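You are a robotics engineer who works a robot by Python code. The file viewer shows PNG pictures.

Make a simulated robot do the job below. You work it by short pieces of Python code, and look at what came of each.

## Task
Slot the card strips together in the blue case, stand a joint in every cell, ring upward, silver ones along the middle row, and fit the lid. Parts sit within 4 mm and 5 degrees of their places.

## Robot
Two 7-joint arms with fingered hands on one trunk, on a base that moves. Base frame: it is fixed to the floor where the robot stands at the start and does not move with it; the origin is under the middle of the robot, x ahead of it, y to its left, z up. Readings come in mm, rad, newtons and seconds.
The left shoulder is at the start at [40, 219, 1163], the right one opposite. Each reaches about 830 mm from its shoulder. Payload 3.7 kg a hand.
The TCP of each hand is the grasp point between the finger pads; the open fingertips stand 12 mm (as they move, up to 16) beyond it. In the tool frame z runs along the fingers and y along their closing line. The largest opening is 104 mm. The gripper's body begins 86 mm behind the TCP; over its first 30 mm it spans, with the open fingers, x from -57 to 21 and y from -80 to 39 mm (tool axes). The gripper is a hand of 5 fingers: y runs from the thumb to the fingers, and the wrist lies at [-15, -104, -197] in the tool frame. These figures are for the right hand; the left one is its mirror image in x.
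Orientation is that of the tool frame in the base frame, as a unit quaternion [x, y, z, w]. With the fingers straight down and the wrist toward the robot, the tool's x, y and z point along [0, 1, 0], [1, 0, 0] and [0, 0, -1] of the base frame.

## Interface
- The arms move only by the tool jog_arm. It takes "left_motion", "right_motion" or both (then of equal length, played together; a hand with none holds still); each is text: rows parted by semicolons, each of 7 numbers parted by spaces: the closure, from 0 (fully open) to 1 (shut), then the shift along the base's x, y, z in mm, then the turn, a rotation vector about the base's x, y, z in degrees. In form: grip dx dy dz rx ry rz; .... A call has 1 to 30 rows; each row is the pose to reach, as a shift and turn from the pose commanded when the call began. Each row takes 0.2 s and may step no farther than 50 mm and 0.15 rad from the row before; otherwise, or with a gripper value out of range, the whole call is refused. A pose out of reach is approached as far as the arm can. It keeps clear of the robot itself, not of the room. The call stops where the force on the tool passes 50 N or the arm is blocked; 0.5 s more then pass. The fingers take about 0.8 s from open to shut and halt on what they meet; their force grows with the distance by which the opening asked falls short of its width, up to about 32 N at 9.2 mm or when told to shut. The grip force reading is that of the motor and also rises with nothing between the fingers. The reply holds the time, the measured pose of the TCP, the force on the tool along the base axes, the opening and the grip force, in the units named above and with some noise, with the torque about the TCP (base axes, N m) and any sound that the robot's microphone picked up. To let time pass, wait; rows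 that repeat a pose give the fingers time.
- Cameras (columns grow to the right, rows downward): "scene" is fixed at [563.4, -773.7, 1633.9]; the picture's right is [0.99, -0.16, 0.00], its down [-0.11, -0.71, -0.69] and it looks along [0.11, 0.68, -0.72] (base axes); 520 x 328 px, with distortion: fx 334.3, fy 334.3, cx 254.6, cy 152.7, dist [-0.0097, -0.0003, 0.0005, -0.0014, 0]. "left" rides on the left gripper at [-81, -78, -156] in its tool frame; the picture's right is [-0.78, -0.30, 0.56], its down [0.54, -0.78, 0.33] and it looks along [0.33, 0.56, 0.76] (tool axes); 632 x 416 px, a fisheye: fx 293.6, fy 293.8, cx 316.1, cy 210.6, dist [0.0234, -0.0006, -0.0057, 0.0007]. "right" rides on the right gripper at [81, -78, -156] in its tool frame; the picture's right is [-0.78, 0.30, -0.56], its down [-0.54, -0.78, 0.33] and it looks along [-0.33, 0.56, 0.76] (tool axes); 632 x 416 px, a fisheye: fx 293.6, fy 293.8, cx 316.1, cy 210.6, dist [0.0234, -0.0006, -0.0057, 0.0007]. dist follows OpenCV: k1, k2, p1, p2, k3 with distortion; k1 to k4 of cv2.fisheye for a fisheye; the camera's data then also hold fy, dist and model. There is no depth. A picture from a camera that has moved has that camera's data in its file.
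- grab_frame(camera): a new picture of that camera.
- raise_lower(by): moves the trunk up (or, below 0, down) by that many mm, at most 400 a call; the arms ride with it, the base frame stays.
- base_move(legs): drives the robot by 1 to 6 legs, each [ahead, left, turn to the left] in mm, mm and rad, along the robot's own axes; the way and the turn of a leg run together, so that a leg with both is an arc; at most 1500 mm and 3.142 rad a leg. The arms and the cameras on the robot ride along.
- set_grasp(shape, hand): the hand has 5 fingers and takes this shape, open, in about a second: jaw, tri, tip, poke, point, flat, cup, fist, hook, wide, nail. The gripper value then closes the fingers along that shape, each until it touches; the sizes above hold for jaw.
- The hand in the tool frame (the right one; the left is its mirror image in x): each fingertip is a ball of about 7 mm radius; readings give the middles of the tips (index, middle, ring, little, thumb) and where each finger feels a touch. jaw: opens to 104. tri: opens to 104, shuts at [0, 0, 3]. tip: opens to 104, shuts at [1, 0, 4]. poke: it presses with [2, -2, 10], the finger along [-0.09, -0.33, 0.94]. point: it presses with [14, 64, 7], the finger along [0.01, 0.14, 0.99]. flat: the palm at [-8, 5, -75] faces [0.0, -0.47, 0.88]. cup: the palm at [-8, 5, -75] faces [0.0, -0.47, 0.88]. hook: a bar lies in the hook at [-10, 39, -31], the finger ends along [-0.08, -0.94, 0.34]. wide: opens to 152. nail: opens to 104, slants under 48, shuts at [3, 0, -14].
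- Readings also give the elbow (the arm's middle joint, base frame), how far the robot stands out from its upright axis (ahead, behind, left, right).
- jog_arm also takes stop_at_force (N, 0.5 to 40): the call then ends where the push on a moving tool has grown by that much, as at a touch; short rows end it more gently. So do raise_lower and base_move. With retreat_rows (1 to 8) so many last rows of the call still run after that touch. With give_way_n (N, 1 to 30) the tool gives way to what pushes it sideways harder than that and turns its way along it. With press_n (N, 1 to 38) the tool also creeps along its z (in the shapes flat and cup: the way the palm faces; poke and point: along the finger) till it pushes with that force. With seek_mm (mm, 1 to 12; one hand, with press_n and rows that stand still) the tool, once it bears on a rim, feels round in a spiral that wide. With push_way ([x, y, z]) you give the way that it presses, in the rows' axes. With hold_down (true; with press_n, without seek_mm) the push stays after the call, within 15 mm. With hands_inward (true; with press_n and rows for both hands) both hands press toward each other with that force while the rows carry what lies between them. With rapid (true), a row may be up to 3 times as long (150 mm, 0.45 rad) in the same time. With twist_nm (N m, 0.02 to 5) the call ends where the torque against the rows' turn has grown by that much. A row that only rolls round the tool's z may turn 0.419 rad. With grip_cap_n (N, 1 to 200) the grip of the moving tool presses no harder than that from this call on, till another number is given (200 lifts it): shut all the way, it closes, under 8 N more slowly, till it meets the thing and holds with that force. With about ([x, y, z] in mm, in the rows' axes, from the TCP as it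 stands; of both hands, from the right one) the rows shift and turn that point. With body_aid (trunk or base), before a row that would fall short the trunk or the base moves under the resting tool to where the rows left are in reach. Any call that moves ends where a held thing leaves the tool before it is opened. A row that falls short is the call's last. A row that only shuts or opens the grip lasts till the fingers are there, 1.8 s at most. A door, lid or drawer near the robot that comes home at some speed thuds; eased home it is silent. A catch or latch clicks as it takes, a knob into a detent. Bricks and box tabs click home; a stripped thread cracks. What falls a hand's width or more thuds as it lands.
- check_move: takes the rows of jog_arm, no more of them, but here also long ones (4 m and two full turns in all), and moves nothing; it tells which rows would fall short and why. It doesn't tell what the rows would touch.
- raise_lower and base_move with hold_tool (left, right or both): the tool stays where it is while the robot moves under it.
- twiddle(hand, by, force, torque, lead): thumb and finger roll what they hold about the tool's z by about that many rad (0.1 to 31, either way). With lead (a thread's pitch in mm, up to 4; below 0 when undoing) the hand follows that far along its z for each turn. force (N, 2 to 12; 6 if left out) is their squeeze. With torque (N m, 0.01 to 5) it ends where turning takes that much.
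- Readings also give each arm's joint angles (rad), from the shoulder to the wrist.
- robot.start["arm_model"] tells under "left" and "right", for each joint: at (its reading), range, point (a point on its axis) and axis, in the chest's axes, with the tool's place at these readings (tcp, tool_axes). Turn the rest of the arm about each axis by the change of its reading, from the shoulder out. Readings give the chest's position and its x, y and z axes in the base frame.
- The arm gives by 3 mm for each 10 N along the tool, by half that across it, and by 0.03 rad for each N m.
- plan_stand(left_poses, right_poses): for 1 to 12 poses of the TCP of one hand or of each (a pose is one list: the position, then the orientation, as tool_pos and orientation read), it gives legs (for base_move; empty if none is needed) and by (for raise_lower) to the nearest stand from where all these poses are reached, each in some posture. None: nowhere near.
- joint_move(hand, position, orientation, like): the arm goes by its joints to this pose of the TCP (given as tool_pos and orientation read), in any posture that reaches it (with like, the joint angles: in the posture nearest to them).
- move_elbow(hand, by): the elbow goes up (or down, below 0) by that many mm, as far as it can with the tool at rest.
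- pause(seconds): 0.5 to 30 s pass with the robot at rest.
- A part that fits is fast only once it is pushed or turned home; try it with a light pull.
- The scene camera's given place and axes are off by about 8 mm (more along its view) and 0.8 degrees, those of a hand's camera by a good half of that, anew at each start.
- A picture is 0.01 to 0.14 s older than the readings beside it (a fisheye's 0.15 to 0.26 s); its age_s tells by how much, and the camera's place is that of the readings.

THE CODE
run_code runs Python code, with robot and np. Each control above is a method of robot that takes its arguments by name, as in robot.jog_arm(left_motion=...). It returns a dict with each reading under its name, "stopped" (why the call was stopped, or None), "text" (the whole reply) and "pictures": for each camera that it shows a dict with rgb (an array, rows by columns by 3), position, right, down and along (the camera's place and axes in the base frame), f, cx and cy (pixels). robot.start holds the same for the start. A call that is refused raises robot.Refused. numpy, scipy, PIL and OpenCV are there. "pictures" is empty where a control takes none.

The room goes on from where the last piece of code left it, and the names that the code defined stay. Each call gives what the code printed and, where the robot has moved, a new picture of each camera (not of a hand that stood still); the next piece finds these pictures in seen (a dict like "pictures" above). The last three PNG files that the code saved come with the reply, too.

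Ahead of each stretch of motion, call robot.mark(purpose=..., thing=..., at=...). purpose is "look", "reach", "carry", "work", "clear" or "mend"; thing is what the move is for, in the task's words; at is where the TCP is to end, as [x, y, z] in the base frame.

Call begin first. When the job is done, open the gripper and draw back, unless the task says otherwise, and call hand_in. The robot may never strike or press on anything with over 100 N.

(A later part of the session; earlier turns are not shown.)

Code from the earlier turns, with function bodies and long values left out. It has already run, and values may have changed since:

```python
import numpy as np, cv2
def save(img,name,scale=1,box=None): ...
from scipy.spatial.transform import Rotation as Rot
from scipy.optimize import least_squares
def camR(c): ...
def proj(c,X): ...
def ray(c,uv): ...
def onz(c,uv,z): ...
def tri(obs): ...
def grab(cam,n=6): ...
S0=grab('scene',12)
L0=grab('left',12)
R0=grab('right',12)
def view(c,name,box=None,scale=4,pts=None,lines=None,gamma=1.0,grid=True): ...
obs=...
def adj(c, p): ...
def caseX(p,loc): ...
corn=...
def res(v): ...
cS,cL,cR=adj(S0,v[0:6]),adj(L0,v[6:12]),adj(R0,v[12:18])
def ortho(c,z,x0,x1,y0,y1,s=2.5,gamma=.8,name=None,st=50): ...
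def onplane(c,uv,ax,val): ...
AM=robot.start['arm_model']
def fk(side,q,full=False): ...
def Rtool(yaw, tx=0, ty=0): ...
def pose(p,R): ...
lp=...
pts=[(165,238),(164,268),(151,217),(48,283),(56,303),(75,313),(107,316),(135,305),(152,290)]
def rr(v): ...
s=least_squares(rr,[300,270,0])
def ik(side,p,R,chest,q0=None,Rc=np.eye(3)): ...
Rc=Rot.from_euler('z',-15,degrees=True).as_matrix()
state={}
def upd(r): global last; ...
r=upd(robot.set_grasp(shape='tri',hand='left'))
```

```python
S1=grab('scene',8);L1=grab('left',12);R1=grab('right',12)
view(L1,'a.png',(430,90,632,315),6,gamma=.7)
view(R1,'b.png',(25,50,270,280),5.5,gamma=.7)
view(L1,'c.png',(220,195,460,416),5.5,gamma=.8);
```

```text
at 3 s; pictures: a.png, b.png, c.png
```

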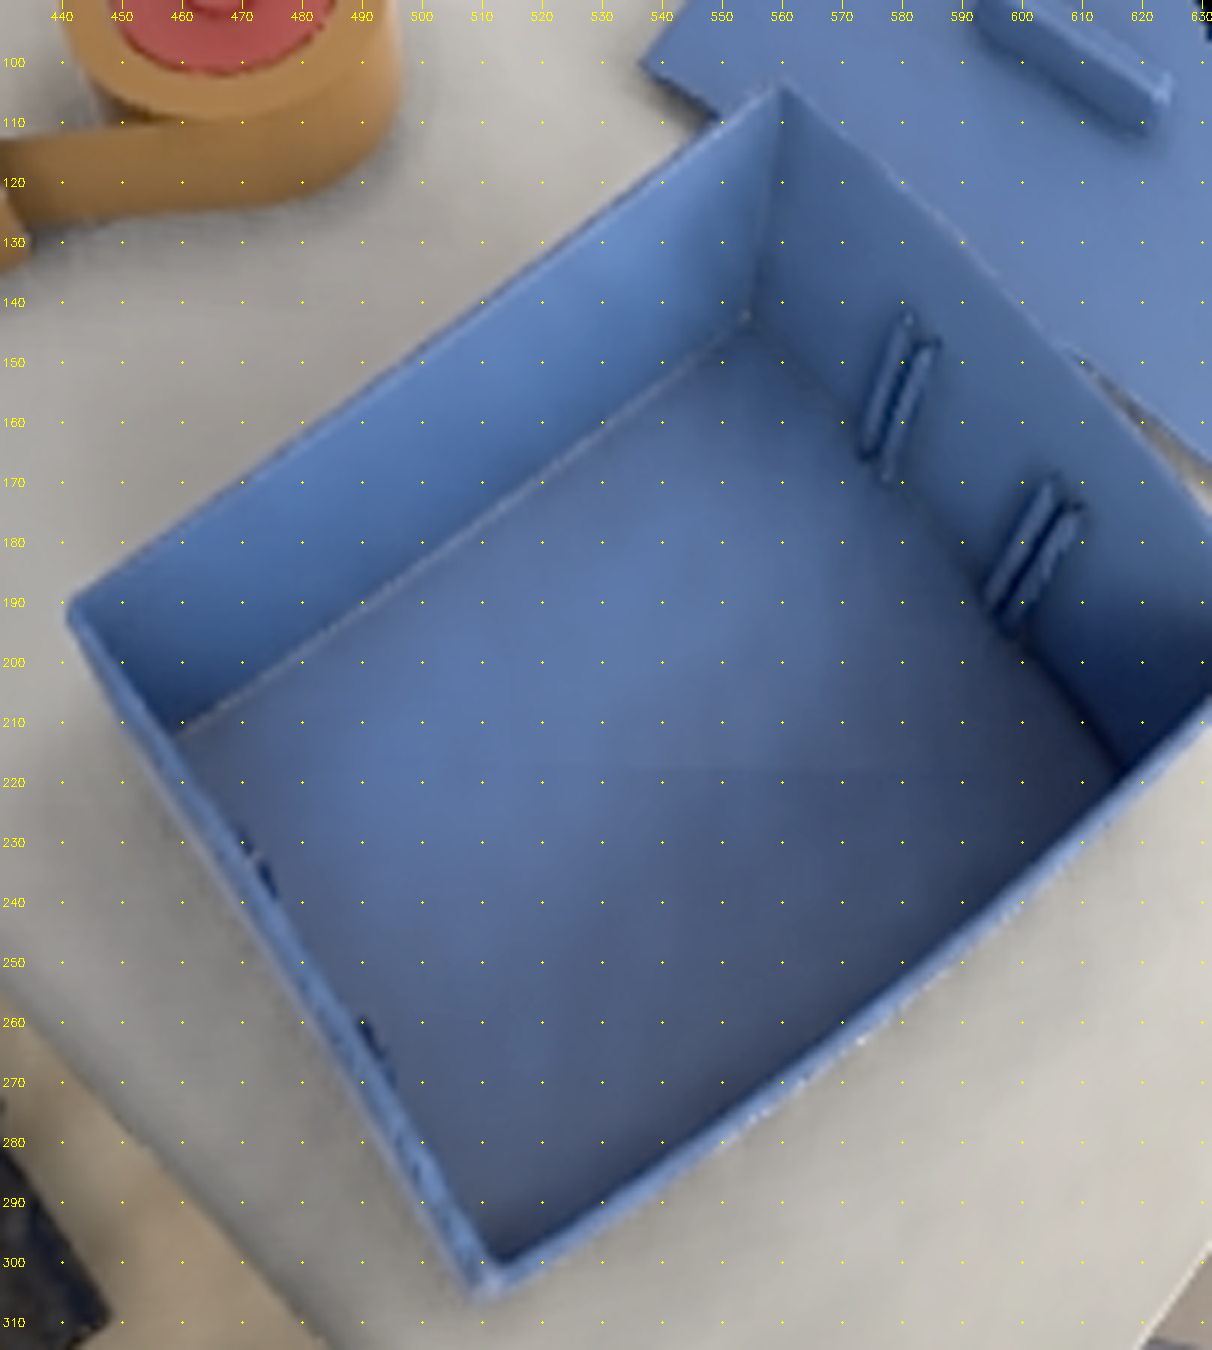

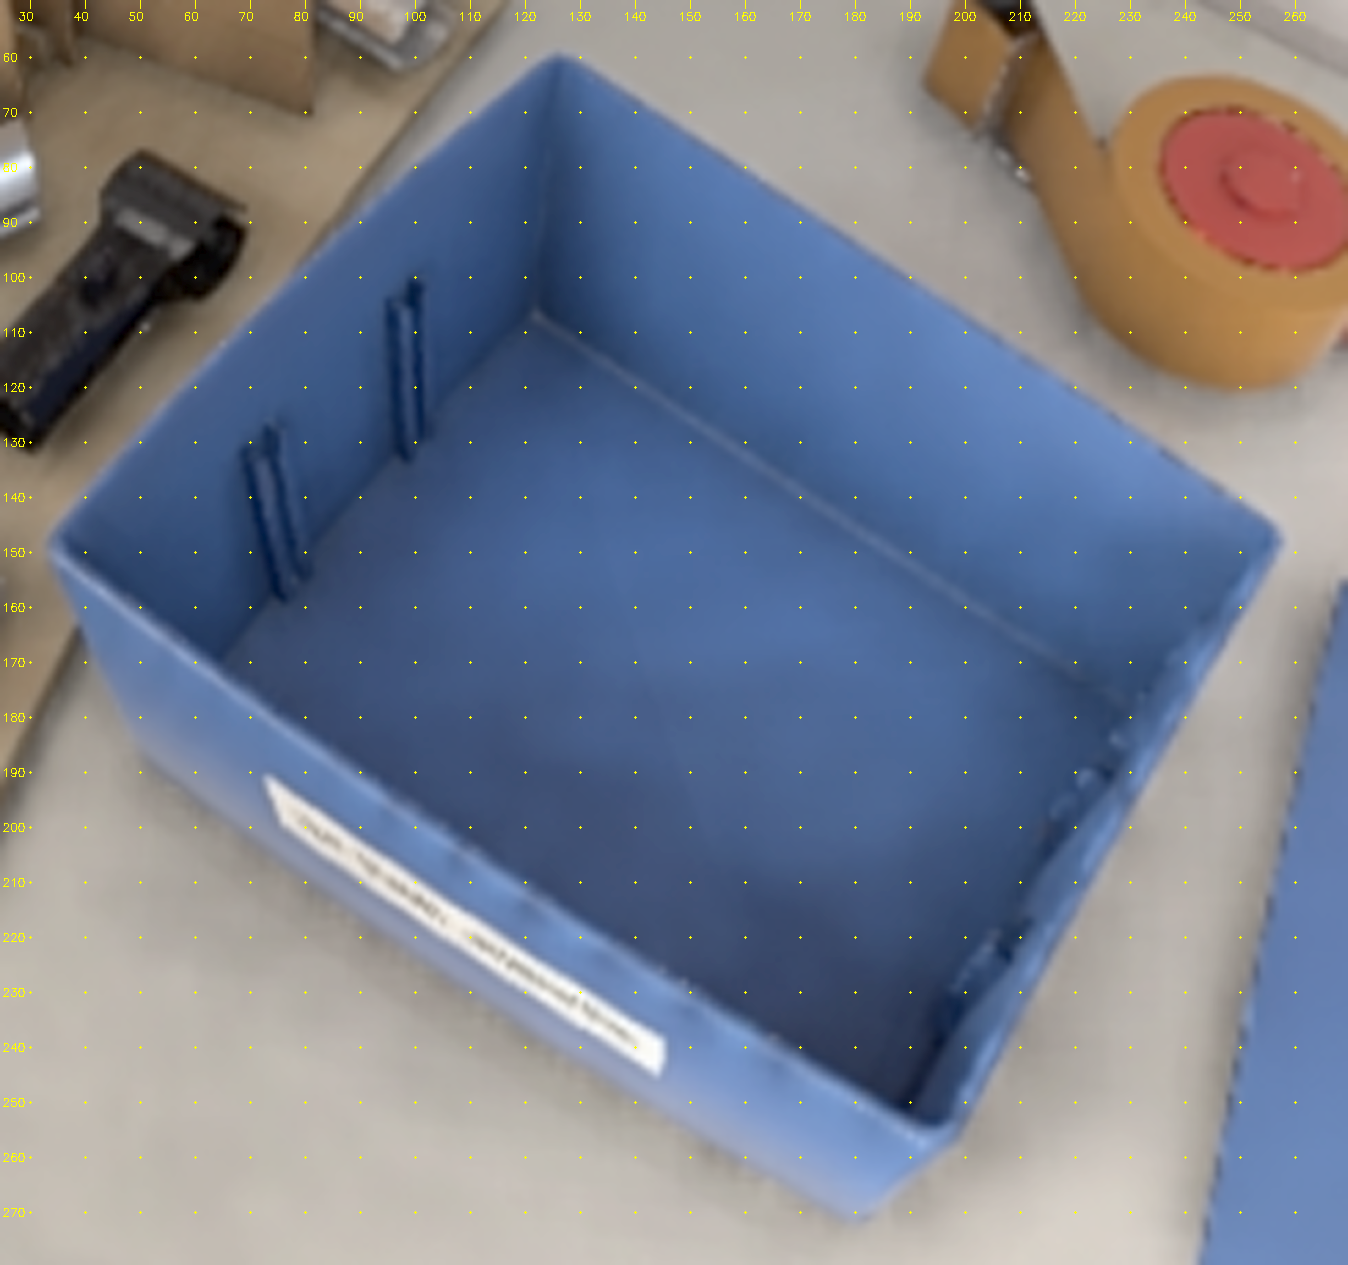

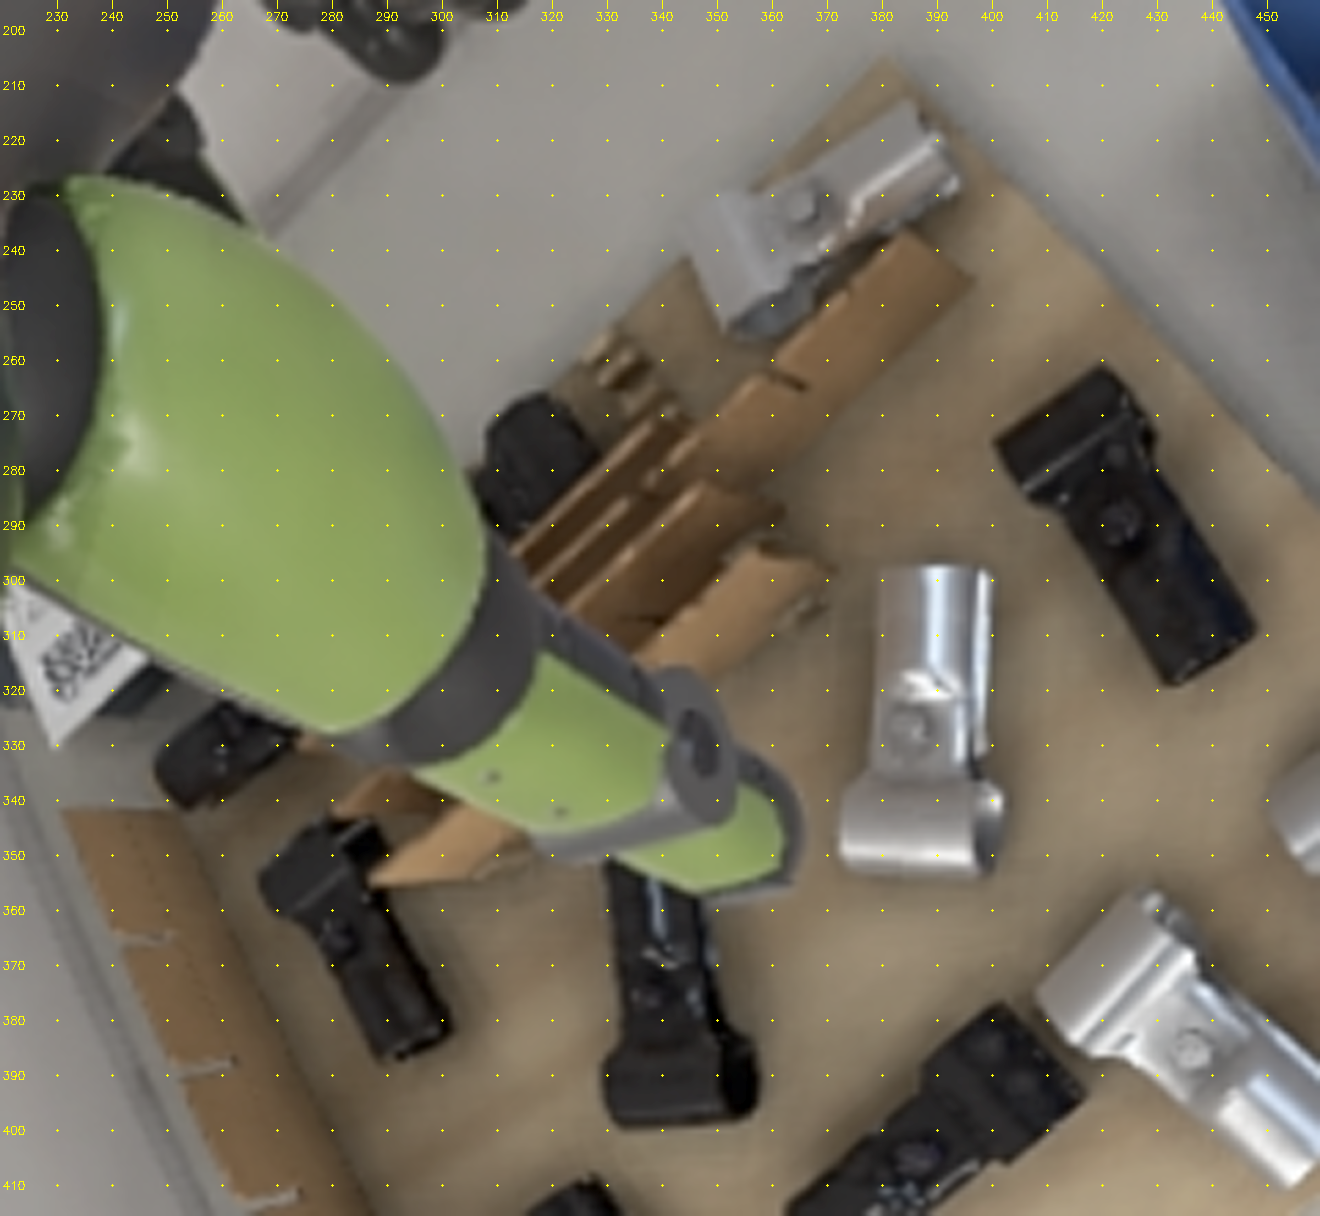

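```python
np.set_printoptions(precision=2)
def toolpose(side,st=None):
    st=st or state
    return np.array(st[side+'_tool_pos'],float),Rot.from_quat(st[side+'_orientation']).as_matrix()
for sd,c,st in (('left',L0,robot.start),('left',L1,state),('right',R0,robot.start),('right',R1,state)):
    p,R=toolpose(sd,st); print(sd,(c['position']-p)@R,(camR(c)@R).round(4).tolist())
print([ (robot.grab_frame(camera='left')['pictures']['left']['position']) for i in range(3)], seen['left']['position'])
views={'S':(S0,'scene'),'L':(L0,'left'),'R':(R0,'right'),'L1':(L1,'left'),'R1':(R1,'right')}
obs['case_top_nl'].update({'L1':(511,306),'R1':(33,148.5)})
obs['case_top_fl'].update({'L1':(440.5,190.5),'R1':(126,59)})
obs['case_top_fr'].update({'L1':(560,103),'R1':(258,147)})
obs['case_top_nr'].update({'R1':(197,258)})
obs['case_bot_nr'].update({'R1':(181,272)})
obs['sheet_fr'].update({'L1':(381,204.5)})
obs['longA_top_r'].update({'L1':(384.7,236)})
obs['longA_bot_r'].update({'L1':(397,245.3),'R1':(81.5,70.3)})
obs['longA_slot_bot'].update({'L1':(366.3,265)})
obs['short1_top_r'].update({'L1':(357.5,294.5)})
obs['short1_top_l'].update({'L1':(286.5,354.8)})
obs['longB_top_far']={'S':(294.7,58.7),'L':(279,157.5),'L1':(231,341.5)}
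obs['longB_top_near']={'S':(242.5,64),'L':(303,236)}
obs['lid_fl']={'S':(332.5,223.3),'L1':(536,100)}
obs['floor_fr']={'L':(569.5,39),'L1':(554.3,142.3)}
obs['floor_fl']={'R':(283,110),'R1':(122,106.5)}
free=[k for k in obs if not k.startswith('case')]
names=list(views)
def cams(v):
    m={'scene':v[0:6],'left':v[6:12],'right':v[12:18]}
    return {n:adj(views[n][0],m[views[n][1]]) for n in names}
def res(v):
    cs=cams(v); cp=v[18:25]; r=[]
    for k,s in corn.items():
        X=caseX(cp,[s[0]*cp[4]/2,s[1]*cp[5]/2,s[2]*cp[6]])
        for c,uv in obs[k].items(): r+=list((proj(cs[c],X)[0]-uv)/.6)
    for i,k in enumerate(free):
        X=v[25+3*i:28+3*i]
        for c,uv in obs[k].items(): r+=list((proj(cs[c],X)[0]-uv)/.6)
        if k.startswith('sheet'): r.append((X[2]-cp[2]-3)/1.5)
    r+=list(v[0:3]/np.array([5,5,8]))+list(v[3:6]/.5)+list(v[6:9]/2.7)+list(v[9:12]/.28)+list(v[12:15]/2.7)+list(v[15:18]/.28)
    return np.array(r)
v0=np.concatenate([np.zeros(18),[710,-125,810,-12,178,232,100]]+[tri([(views[c][0],uv) for c,uv in obs[k].items()])[0] for k in free])
s=least_squares(res,v0,loss='soft_l1'); v=s.x
print(s.cost,v[:18].reshape(3,6),v[18:25])
for i,k in enumerate(free): print(k,v[25+3*i:28+3*i])
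print(np.abs(s.fun).max(), np.std(s.fun))
```

```text
left [ -80.5   -78.34 -156.18] [[-0.777, -0.2974, 0.5548], [0.5355, -0.7755, 0.3343], [0.3309, 0.5569, 0.7619]]
left [ -80.17  -76.68 -156.98] [[-0.7762, -0.2938, 0.5579], [0.5332, -0.7781, 0.332], [0.3365, 0.5552, 0.7606]]
right [  80.    -78.94 -155.78] [[-0.7764, 0.2938, -0.5575], [-0.5338, -0.7768, 0.334], [-0.3349, 0.557, 0.76]]
right [  80.66  -77.79 -155.43] [[-0.7773, 0.2948, -0.5558], [-0.5326, -0.7785, 0.332], [-0.3348, 0.5541, 0.7622]]
[array([ 654.8,   27.1, 1287.3]), array([ 654.8,   27.1, 1287.3]), array([ 654.8,   27.1, 1287.3])] [ 654.8   27.1 1287.3]
32.319499559783864 [[-2.03  1.04 -7.42 -0.58 -0.45  0.57]
 [ 0.18  1.13 -2.96  0.07 -0.46 -0.26]
 [-0.04 -2.97  6.91 -0.05  0.24 -0.08]] [ 713.14 -131.14  802.55  -13.13  178.02  232.31  109.12]
sheet_nr [575.56  38.47 805.28]
sheet_fr [945.27  37.01 805.47]
sheet_nl [574.95 454.41 805.53]
longA_top_r [861.18  67.5  868.36]
longA_bot_r [861.41  67.09 808.73]
short1_top_r [818.31 159.7  872.12]
short1_top_l [818.56 331.51 871.1 ]
short1_slot1_top [817.46 273.02 839.99]
short1_slot1_bot [823.18 275.34 811.3 ]
short1_slot2_top [818.16 218.97 838.62]
short1_slot2_bot [819.91 219.37 814.58]
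longA_slot_bot [860.41 125.13 840.7 ]
longB_top_far [920.31 450.16 866.93]
longB_top_near [696.27 448.84 869.59]
lid_fl [ 848.03 -318.78  810.24]
floor_fr [ 773.38 -265.3   802.11]
floor_fl [823.4  -41.21 805.74]
5.623852580137955 0.7981266802794323
at 3 s; pictures: none, as the robot has not moved
```

```python
from scipy.ndimage import map_coordinates, gaussian_filter1d
def feat(c,kind):
    a=c['rgb'].astype(float)
    if kind=='blue': return a[...,2]-a[...,0]
    if kind=='brown': return a[...,0]-a[...,2]
    if kind=='dark': return -a.mean(2)
    if kind=='light': return a.mean(2)
def box_sil(cam,cp,dims,z0=0):
    # silhouette edges of an upright box; returns pairs of sign triples
    x,y,z,yaw=cp[:4]; a=np.radians(yaw); d=cam['position']-np.array([x,y,z])
    l=np.array([np.cos(a)*d[0]+np.sin(a)*d[1],-np.sin(a)*d[0]+np.cos(a)*d[1],d[2]])
    lo=np.array([-dims[0]/2,-dims[1]/2,z0]);hi=np.array([dims[0]/2,dims[1]/2,dims[2]])
    vis=lambda ax,s: (l[ax]>hi[ax]) if s else (l[ax]<lo[ax])
    E=[]
    for ax in range(3):
        o=[i for i in range(3) if i!=ax]
        for s0 in (0,1):
            for s1 in (0,1):
                if vis(o[0],s0)!=vis(o[1],s1):
                    A=[0,0,0];A[o[0]]=s0;A[o[1]]=s1;B=list(A);B[ax]=1;E.append((tuple(A),tuple(B)))
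    return E
def boxpt(cp,dims,s,z0=0):
    return caseX(cp,[(s[0]-.5)*dims[0],(s[1]-.5)*dims[1],z0+s[2]*(dims[2]-z0)])[0]
def find_edge(c,F,A,B,inside,n=25,w=3.5,thr=15,t0=.06,t1=.94,inmin=None):
    # returns t, pixel, normal of edge points where F falls going outward
    ts=np.linspace(t0,t1,n); X=A+ts[:,None]*(B-A)
    uv=proj(c,X); uv2=proj(c,X+(B-A)*.002); tg=uv2-uv; tg/=np.linalg.norm(tg,axis=1)[:,None]
    nr=np.stack([-tg[:,1],tg[:,0]],1); ui=proj(c,inside if np.ndim(inside)>1 else np.tile(inside,(n,1)))
    nr*=np.where(((uv-ui)*nr).sum(1)>0,1,-1)[:,None]
    ss=np.arange(-w-1.5,w+1.51,.25); out=[]
    H,W=F.shape
    for i in range(n):
        if not(6<uv[i,0]<W-7 and 6<uv[i,1]<H-7): continue
        if c['model']=='fisheye' and np.hypot(uv[i,0]-316,uv[i,1]-208)>322: continue
        pr=0
        for o in (-1,0,1):
            q=uv[i]+o*tg[i]+ss[:,None]*nr[i]
            pr=pr+map_coordinates(F,[q[:,1],q[:,0]],order=1)/3
        g=-gaussian_filter1d(pr,2.5,order=1,mode='nearest'); g[:6]=0;g[-6:]=0
        k=np.argmax(g)
        if k<=6 or k>=len(ss)-7: continue
        if pr[k-6]-pr[k+6]<thr: continue
        if inmin is not None and not inmin(pr[k-6],pr[k+6]): continue
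        dk=.5*(g[k-1]-g[k+1])/(g[k-1]-2*g[k]+g[k+1])
        out.append((ts[i],uv[i]+(ss[k]+dk*.25)*nr[i],nr[i]))
    return out
# parameter vector: mounts(18), case x,y,z,yaw,W,L,H (7), lid x,y,z,yaw,W,L (6), sheet x,y,z,yaw,W,L (6)
par=np.concatenate([v[:25],[729,-408,810,90,180,234],[760,246,805.5,0,370,416]])
def objs(par):
    return {'case':(par[18:22],par[22:25],0,'blue'),'lid':(par[25:29],[par[29],par[30],0],-2.5,'blue'),'sheet':(par[31:35],[par[35],par[36],0],-.01,'brown')}
useobj={n:['case','lid','sheet'] for n in views}
def detect(par,w=3.5):
    cs=cams(par);D=[]
    for n in names:
        c=cs[n]
        for on,(cp,dm,z0,kind) in objs(par).items():
            if on not in useobj[n]: continue
            F=feat(c,kind); ctr=boxpt(cp,dm,(.5,.5,.5),z0)
            for a,b in box_sil(c,cp,dm,z0):
                if on!='case' and a[2]!=b[2]: continue
                chk=(lambda i,o:i>25 and o<8) if kind=='blue' else (lambda i,o:i>30 and o<28 and o>0)
                e=find_edge(c,F,boxpt(cp,dm,a,z0),boxpt(cp,dm,b,z0),ctr,n=10 if a[2]!=b[2] else 22,w=w,inmin=chk)
                if len(e)>=3: D.append((n,on,a,b,np.array([k[0] for k in e]),np.array([k[1] for k in e]),np.array([k[2] for k in e])))
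    return D
def eres(x,D,split=False):
    par=x[:37]; cs=cams(par); O=objs(par); r=[]
    ex=x[37:37+6*len(names)].reshape(-1,6); cs={n:adj(cs[n],ex[i]) for i,n in enumerate(names)}
    for n,on,a,b,ts,uv,nr in D:
        cp,dm,z0,_=O[on];A=boxpt(cp,dm,a,z0);B=boxpt(cp,dm,b,z0)
        r.append(((proj(cs[n],A+ts[:,None]*(B-A))-uv)*nr).sum(1)/(.5 if on!='sheet' else 1.0))
    if split: return r
    v=par
    r+=[v[0:3]/np.array([5,5,8]),v[3:6]/.5,v[6:9]/2.7,v[9:12]/.28,v[12:15]/2.7,v[15:18]/.28,(ex/np.array([.3,.3,.3,.05,.05,.05])).ravel()]
    return np.concatenate(r)
x=np.concatenate([par,np.zeros(6*len(names))])
for it in range(3):
    D=detect(x[:37],w=3.5 if it<2 else 2)
    s=least_squares(eres,x,args=(D,),loss='soft_l1'); x=s.x
    print(s.cost,len(s.fun),x[:18].reshape(3,6),x[18:25],x[25:31],x[31:37],sep='\n')
for d,r_ in zip(D,eres(x,D,True)): print(d[:4],len(r_),np.mean(r_).round(2),np.std(r_).round(2))
cov=np.linalg.inv(s.jac.T@s.jac); print(np.sqrt(np.diag(cov))[:37])
```

```text
84.63293358541907
781
[[-3.21  2.21 -7.05 -0.5  -0.32  0.3 ]
 [-0.01  2.34 -2.33  0.36 -0.42 -0.2 ]
 [ 0.69 -4.17  6.29 -0.06  0.39 -0.29]]
[ 713.28 -131.9   803.92  -13.18  179.04  233.76  109.49]
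[ 728.69 -408.38  812.06   89.76  180.39  235.96]
[762.44 223.18 805.86  -0.09 374.74 373.75]
84.86584864130421
777
[[-4.94  2.43 -6.94 -0.49 -0.2   0.27]
 [-0.15  2.26 -2.32  0.36 -0.44 -0.2 ]
 [ 0.58 -4.31  6.34 -0.05  0.39 -0.28]]
[ 713.64 -131.76  803.74  -13.19  179.08  233.82  109.59]
[ 729.04 -408.3   811.89   89.74  180.42  236.09]
[762.69 242.09 805.89  -0.05 374.75 411.06]
79.8344019161137
780
[[-3.5   2.26 -6.97 -0.5  -0.31  0.3 ]
 [-0.07  2.23 -2.27  0.34 -0.39 -0.2 ]
 [ 0.67 -3.92  6.2  -0.04  0.39 -0.27]]
[ 713.13 -131.92  804.06  -13.18  178.97  233.68  109.51]
[ 728.54 -408.31  812.12   89.75  180.35  235.93]
[761.71 246.64 806.12  -0.07 373.52 420.76]
('S', 'case', (0, 0, 0), (1, 0, 0)) 22 0.21 0.26
('S', 'case', (0, 1, 1), (1, 1, 1)) 22 0.23 0.22
('S', 'case', (0, 0, 1), (0, 1, 1)) 22 -0.69 0.25
('S', 'case', (1, 0, 1), (1, 1, 1)) 22 -0.66 0.15
('S', 'case', (0, 0, 0), (0, 0, 1)) 10 0.54 0.29
('S', 'case', (1, 0, 0), (1, 0, 1)) 10 0.37 0.14
('S', 'lid', (0, 0, 1), (1, 0, 1)) 22 0.15 0.08
('S', 'lid', (0, 1, 0), (1, 1, 0)) 22 0.1 0.12
('S', 'lid', (0, 0, 0), (0, 1, 0)) 22 -0.01 0.14
('S', 'lid', (1, 0, 1), (1, 1, 1)) 22 0.07 0.13
('S', 'sheet', (0, 0, 0), (0, 1, 0)) 4 0.29 0.05
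('S', 'sheet', (1, 0, 1), (1, 1, 1)) 4 0.45 0.09
('L', 'case', (0, 0, 0), (0, 1, 0)) 22 0.03 0.08
('L', 'case', (1, 0, 1), (1, 1, 1)) 16 0.17 0.32
('L', 'case', (1, 1, 0), (1, 1, 1)) 8 0.01 0.2
('L', 'sheet', (0, 0, 1), (1, 0, 1)) 19 -0.18 0.14
('L', 'sheet', (0, 0, 0), (0, 1, 0)) 22 0.02 0.16
('L', 'sheet', (1, 0, 1), (1, 1, 1)) 8 0.05 0.24
('R', 'case', (0, 1, 1), (1, 1, 1)) 22 -0.22 0.28
('R', 'case', (0, 0, 0), (0, 1, 0)) 22 -0.06 0.13
('R', 'case', (1, 0, 1), (1, 1, 1)) 21 0.07 0.44
('R', 'case', (0, 0, 0), (0, 0, 1)) 10 0.5 0.36
('R', 'case', (0, 1, 0), (0, 1, 1)) 10 0.63 0.43
('R', 'lid', (1, 0, 0), (1, 1, 0)) 8 0.37 0.32
('R', 'sheet', (0, 0, 0), (1, 0, 0)) 19 -0.04 0.2
('R', 'sheet', (0, 0, 0), (0, 1, 0)) 21 -0.25 0.23
('R', 'sheet', (1, 0, 1), (1, 1, 1)) 5 -0.83 0.28
('L1', 'case', (0, 1, 0), (1, 1, 0)) 4 0.51 0.03
('L1', 'case', (0, 0, 0), (0, 1, 0)) 22 -0.17 0.15
('L1', 'case', (1, 0, 1), (1, 1, 1)) 19 -0.12 0.14
('L1', 'case', (1, 1, 0), (1, 1, 1)) 9 -0.2 0.42
('L1', 'lid', (0, 0, 1), (1, 0, 1)) 22 -0.06 0.08
('L1', 'lid', (0, 0, 1), (0, 1, 1)) 7 0.09 0.12
('L1', 'sheet', (0, 0, 0), (1, 0, 0)) 17 0.06 0.13
('L1', 'sheet', (0, 0, 1), (0, 1, 1)) 6 0.71 0.11
('L1', 'sheet', (1, 0, 1), (1, 1, 1)) 3 0.19 0.44
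('R1', 'case', (0, 0, 1), (1, 0, 1)) 22 -0.78 0.26
('R1', 'case', (0, 1, 1), (1, 1, 1)) 22 -0.25 0.28
('R1', 'case', (0, 0, 0), (0, 1, 0)) 17 -0.27 0.19
('R1', 'case', (1, 0, 1), (1, 1, 1)) 22 0.3 0.34
('R1', 'case', (0, 0, 0), (0, 0, 1)) 10 2.47 0.37
('R1', 'case', (0, 1, 0), (0, 1, 1)) 10 0.74 0.37
('R1', 'lid', (0, 0, 1), (1, 0, 1)) 17 -0.09 0.15
('R1', 'lid', (0, 1, 0), (1, 1, 0)) 21 -0.07 0.18
('R1', 'lid', (0, 0, 1), (0, 1, 1)) 15 0.05 0.58
('R1', 'lid', (1, 0, 0), (1, 1, 0)) 22 -0.12 0.35
('R1', 'sheet', (0, 0, 0), (1, 0, 0)) 8 0.25 0.25
[  3.9    3.92   3.1    0.22   0.23   0.19   2.46   2.65   3.18   0.14   0.18   0.15   2.2    2.48   3.01   0.15   0.11   0.17   3.24   2.43   3.33   0.19
   0.64   0.79   0.56   3.14   2.45   3.39   0.2    0.69   0.95   4.1  171.7    3.43   0.21   1.91 343.24]
at 3 s; pictures: none, as the robot has not moved
```

```python
from scipy.spatial.transform import Slerp
X1=x.copy()
mount={'scene':x[0:6].copy(),'left':x[6:12].copy(),'right':x[12:18].copy()}
case=x[18:25].copy(); lid=x[25:31].copy()
grip={'left':0.0,'right':0.0}
log=[]
def path(side,wps,n=None,vmax=38,wmax=.125,base=None):
    """wps: list of (p,R,g); smooth path from the present pose; returns list of (g,dp,rotvec deg)"""
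    p0,R0=base or toolpose(side)
    P=[p0]+[np.array(w[0],float) for w in wps]; Rs=[R0]+[w[1] for w in wps]; G=[grip[side]]+[w[2] for w in wps]
    cost=[max(np.linalg.norm(P[i+1]-P[i])/vmax,Rot.from_matrix(Rs[i+1]@Rs[i].T).magnitude()/wmax,.05) for i in range(len(wps))]
    cum=np.concatenate([[0],np.cumsum(cost)]); T=cum[-1]
    if n is None: n=int(np.ceil(T+1.0))
    sl=Slerp(cum,Rot.from_matrix(np.array(Rs)))
    wv=np.ones(n)
    if n>=4: wv[0]=.55; wv[-1]=.45
    s=np.cumsum(wv)/wv.sum()*T; s[-1]=T
    rows=[]
    for t in s:
        t=min(t,T)
        p=np.array([np.interp(t,cum,[q[k] for q in P]) for k in range(3)])
        rows.append((float(np.interp(t,cum,G)),p-p0,np.degrees(Rot.from_matrix(sl(t).as_matrix()@R0.T).as_rotvec())))
    return rows
def txt(rows): return '; '.join(' '.join(['%.3f'%g]+['%.2f'%a for a in d]+['%.3f'%a for a in w]) for g,d,w in rows)
def yawof(R): return np.degrees(np.arctan2(R[1,1],R[0,1]))
def brief(r,sides=('left',)):
    for sd in sides:
        p,R=toolpose(sd)
        print(sd,'p',p,'yaw %.2f'%yawof(R),'z-axis',R[:,2].round(3).tolist(),'F',state[sd+'_wrist_force'],'M',state[sd+'_moment'],'open',state[sd+'_opening'],'gf',state[sd+'_grasp_force'],'elbow',state[sd+'_elbow'])
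    print('t',r.get('time'),'stopped:',r.get('stopped'),{k:r[k] for k in r if any(w in k for w in('touch','sound','mean','heard'))})
def jog(L=None,R=None,**kw):
    a={}
    if L is not None: a['left_motion']=txt(L)
    if R is not None: a['right_motion']=txt(R)
    r=upd(robot.jog_arm(**a,**kw))
    if L is not None: grip['left']=L[-1][0]
    if R is not None: grip['right']=R[-1][0]
    log.append({k:(v if k!='pictures' else {n:{a_:b for a_,b in c.items() if a_!='rgb'} for n,c in v.items()}) for k,v in r.items()})
    brief(r,[s for s,m in(('left',L),('right',R)) if m is not None]); return r
def chk(L=None,R=None):
    a={}
    if L is not None: a['left_motion']=txt(L)
    if R is not None: a['right_motion']=txt(R)
    t=robot.check_move(**a)['text']; print(t); return t
gO=lambda o: float(np.clip(1-o/104.,0,1))
Lr=path('left',[([860,125,935],Rtool(0),gO(24))],n=12)
Rr=path('right',[([745,-425,1045],Rtool(60),0)],n=12)
chk(Lr,Rr)
```

```text
every row is in reach
left fingertips at the last pose, as now bent (base frame): [[918.0, 116.0, 934.0], [919.0, 134.0, 933.0], [853.0, 149.0, 989.0], [851.0, 160.0, 992.0], [801.0, 125.0, 935.0]]
right fingertips at the last pose, as now bent (base frame): [[768.0, -373.0, 1042.0], [784.0, -381.0, 1041.0], [798.0, -390.0, 1045.0], [810.0, -399.0, 1064.0], [715.0, -478.0, 1043.0]]
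at 3 s; pictures: scene
```

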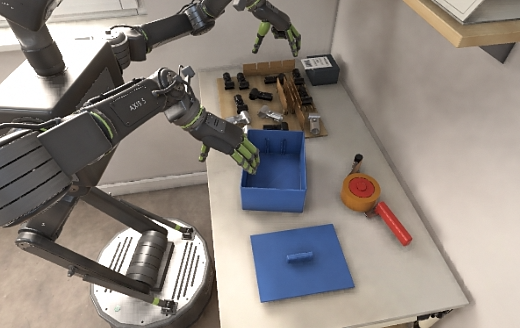

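```python
r=jog(Lr,Rr); print(r['text'])
S2=grab('scene',8);L2=grab('left',12);R2=grab('right',12)
view(L2,'a.png',None,2.5,gamma=.8)
view(R2,'b.png',None,2.5,gamma=.8);
```

```text
left p [860.1 125.9 936.2] yaw -0.08 z-axis [-0.0, -0.003, -1.0] F [0.1, 0.2, 0.3] M [0.01, 0.02, -0.01] open 23.0 gf 0.0 elbow [520.0, 311.3, 1070.6]
right p [ 744.8 -428.2 1046.2] yaw 59.98 z-axis [0.001, -0.002, -1.0] F [-0.3, -0.4, 0.0] M [0.01, 0.0, 0.01] open 103.7 gf 0.1 elbow [408.4, -510.4, 1209.1]
t 6.9 stopped: None {}
time: 6.9
left_tool_pos: [860.1, 125.9, 936.2]
left_orientation: [0.708, 0.707, -0.001, 0.001]
left_wrist_force: [0.1, 0.2, 0.3]
left_moment: [0.01, 0.02, -0.01]
left_opening: 23.0
left_grasp_force: 0.0
left_shape: tri
left_fingertips: [[-9.0, 19.2, 3.5], [9.1, 19.5, 3.8], [24.7, -7.8, -54.7], [36.9, -8.5, -62.1], [0.1, -19.4, 2.8]]
left_joint angles: [1.023, 0.913, -0.831, 1.524, 0.812, -1.323, 0.693]
left_elbow: [520.0, 311.3, 1070.6]
right_tool_pos: [744.8, -428.2, 1046.2]
right_orientation: [0.259, 0.966, -0.001, 0.001]
right_wrist_force: [-0.3, -0.4, 0.0]
right_moment: [0.01, 0.0, 0.01]
right_opening: 103.7
right_grasp_force: 0.1
right_shape: jaw
right_fingertips: [[6.2, 58.0, 1.6], [-10.3, 58.8, 4.6], [-27.9, 59.7, 0.2], [-43.1, 55.9, -18.9], [-0.2, -58.7, 1.8]]
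right_joint angles: [1.744, 0.518, -1.649, 0.789, 2.229, -1.346, -1.065]
right_elbow: [408.4, -510.4, 1209.1]
left joints allow a turn about the tool's z of: [1.571, -1.92]
right joints allow a turn about the tool's z of: [2.967, -0.175]
trunk travel left (down, up): [-400.0, 71.0]
robot x, y, heading: [188.9, -86.4, -0.253]
stands out: [690.0, 343.0, 537.0, 420.0]
chest position: [194.0, -80.8, 1163.2]
chest axes: [[0.9675, -0.2527, -0.0029], [0.2527, 0.9675, -0.0005], [0.003, -0.0003, 1.0]]
at 7 s; pictures: scene, right, left, a.png, b.png
```

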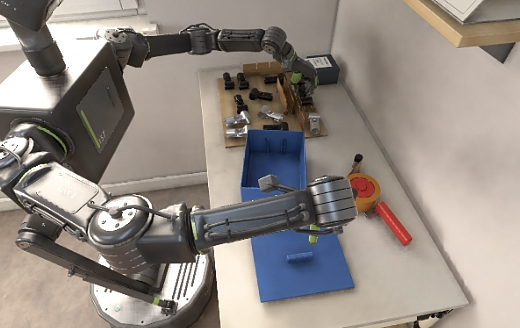

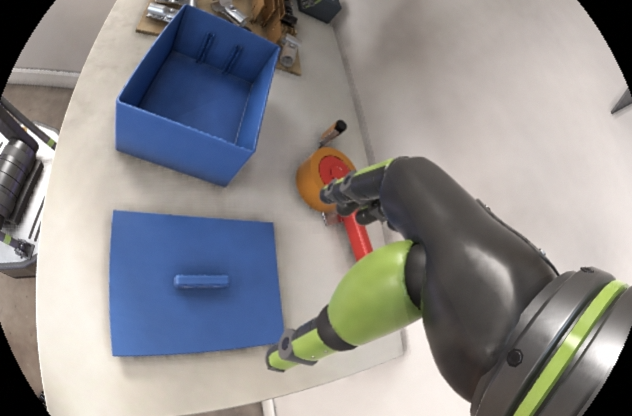

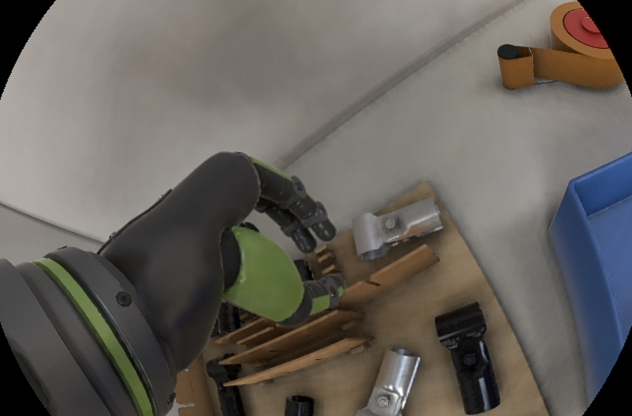

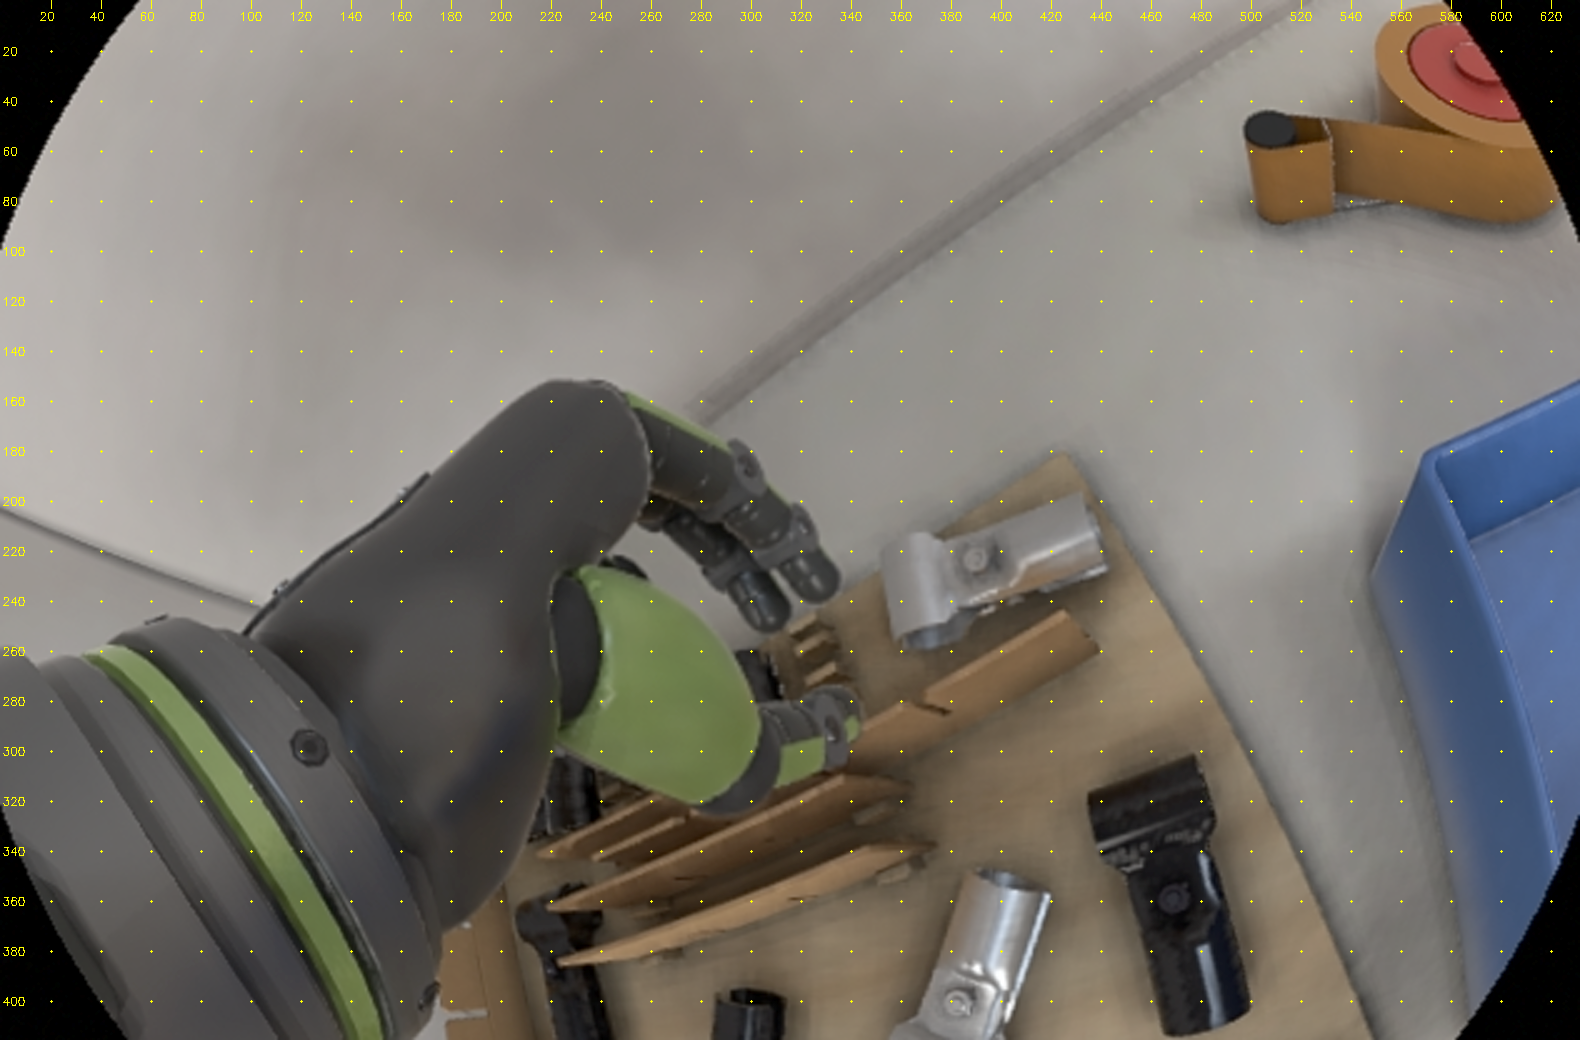

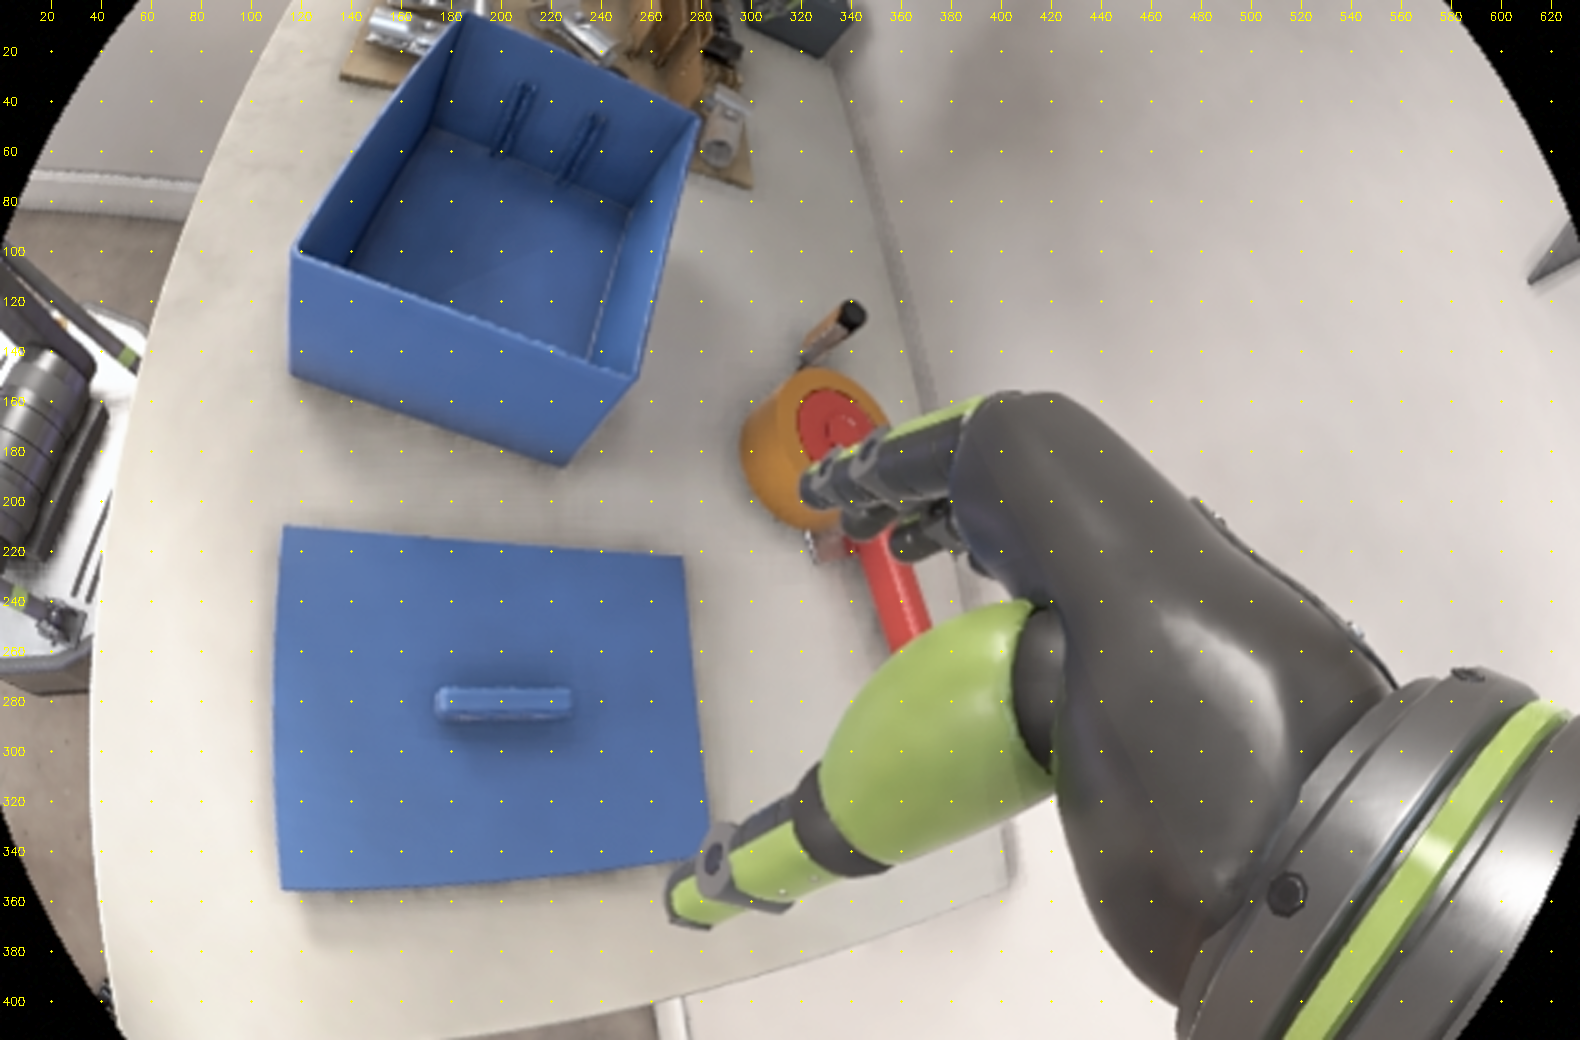

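```python
views['L2']=(L2,'left');views['R2']=(R2,'right');names=list(views)
useobj.update({'L2':['case','sheet'],'R2':['case','lid']})
x=np.concatenate([X1[:37],np.zeros(6*len(names))]); x[31:37]=[761.7,246,806,0,373.5,419]
for it in range(3):
    D=detect(x[:37],w=4 if it<2 else 2)
    s=least_squares(eres,x,args=(D,),loss='soft_l1'); x=s.x
print(s.cost,len(s.fun),x[:18].reshape(3,6),x[18:25],x[25:31],x[31:37],x[37:].reshape(-1,6),sep='\n')
cov=np.linalg.inv(s.jac.T@s.jac); print(np.sqrt(np.diag(cov))[:37])
X2=x.copy()
mount={'scene':x[0:6].copy(),'left':x[6:12].copy(),'right':x[12:18].copy()}
case=x[18:25].copy(); lid=x[25:31].copy()
def circ(c,X,r):
    v=X-c['position'];v/=np.linalg.norm(v);a=np.cross(v,[0,0.3,1]);a/=np.linalg.norm(a);b=np.cross(v,a)
    t=np.linspace(0,2*np.pi,17)[:,None]; return X+r*(np.cos(t)*a+np.sin(t)*b)
def tips(side):
    p,R=toolpose(side); return p+np.array(state[side+'_fingertips'])@R.T
c=adj(L2,mount['left'])
view(c,'a.png',(280,180,450,340),8,lines=[circ(c,t,7) for t in tips('left')[[0,1,4]]],gamma=.7)
c=adj(R2,mount['right'])
view(c,'b.png',(250,160,400,390),5,lines=[circ(c,t,7) for t in tips('right')],gamma=.7)
view(adj(L2,mount['left']),'c.png',(200,280,390,400),8,gamma=.7);
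```

```text
112.46487856350446
999
[[-3.45  2.99 -5.95 -0.4  -0.47  0.29]
 [ 0.71  2.74 -4.05  0.26 -0.28 -0.28]
 [ 1.17 -2.71  4.56  0.01  0.39 -0.42]]
[ 710.2  -131.97  806.34  -13.05  178.31  232.59  109.42]
[ 725.79 -407.66  814.65   89.82  180.04  234.81]
[758.01 278.19 808.42   0.05 372.58 484.97]
[[-0.01  0.01 -0.01 -0.   -0.    0.  ]
 [-0.26  0.   -0.05  0.01 -0.06 -0.03]
 [ 0.14  0.15  0.15 -0.15  0.01  0.09]
 [ 0.2   0.22 -0.02 -0.02  0.04  0.06]
 [-0.08 -0.17 -0.11  0.02  0.01 -0.03]
 [ 0.04 -0.19  0.04  0.01  0.   -0.02]
 [-0.03 -0.01  0.    0.04 -0.01 -0.03]]
[ 3.44  3.6   2.65  0.19  0.2   0.16  1.75  1.38  2.43  0.11  0.12  0.12  1.78  1.27  2.33  0.1   0.08  0.13  0.6   0.52  3.08  0.14  0.36  0.47  0.38  0.76
  0.69  3.12  0.15  0.4   0.51  1.57 49.29  3.22  0.16  1.65 98.41]
at 7 s; pictures: a.png, b.png, c.png
```

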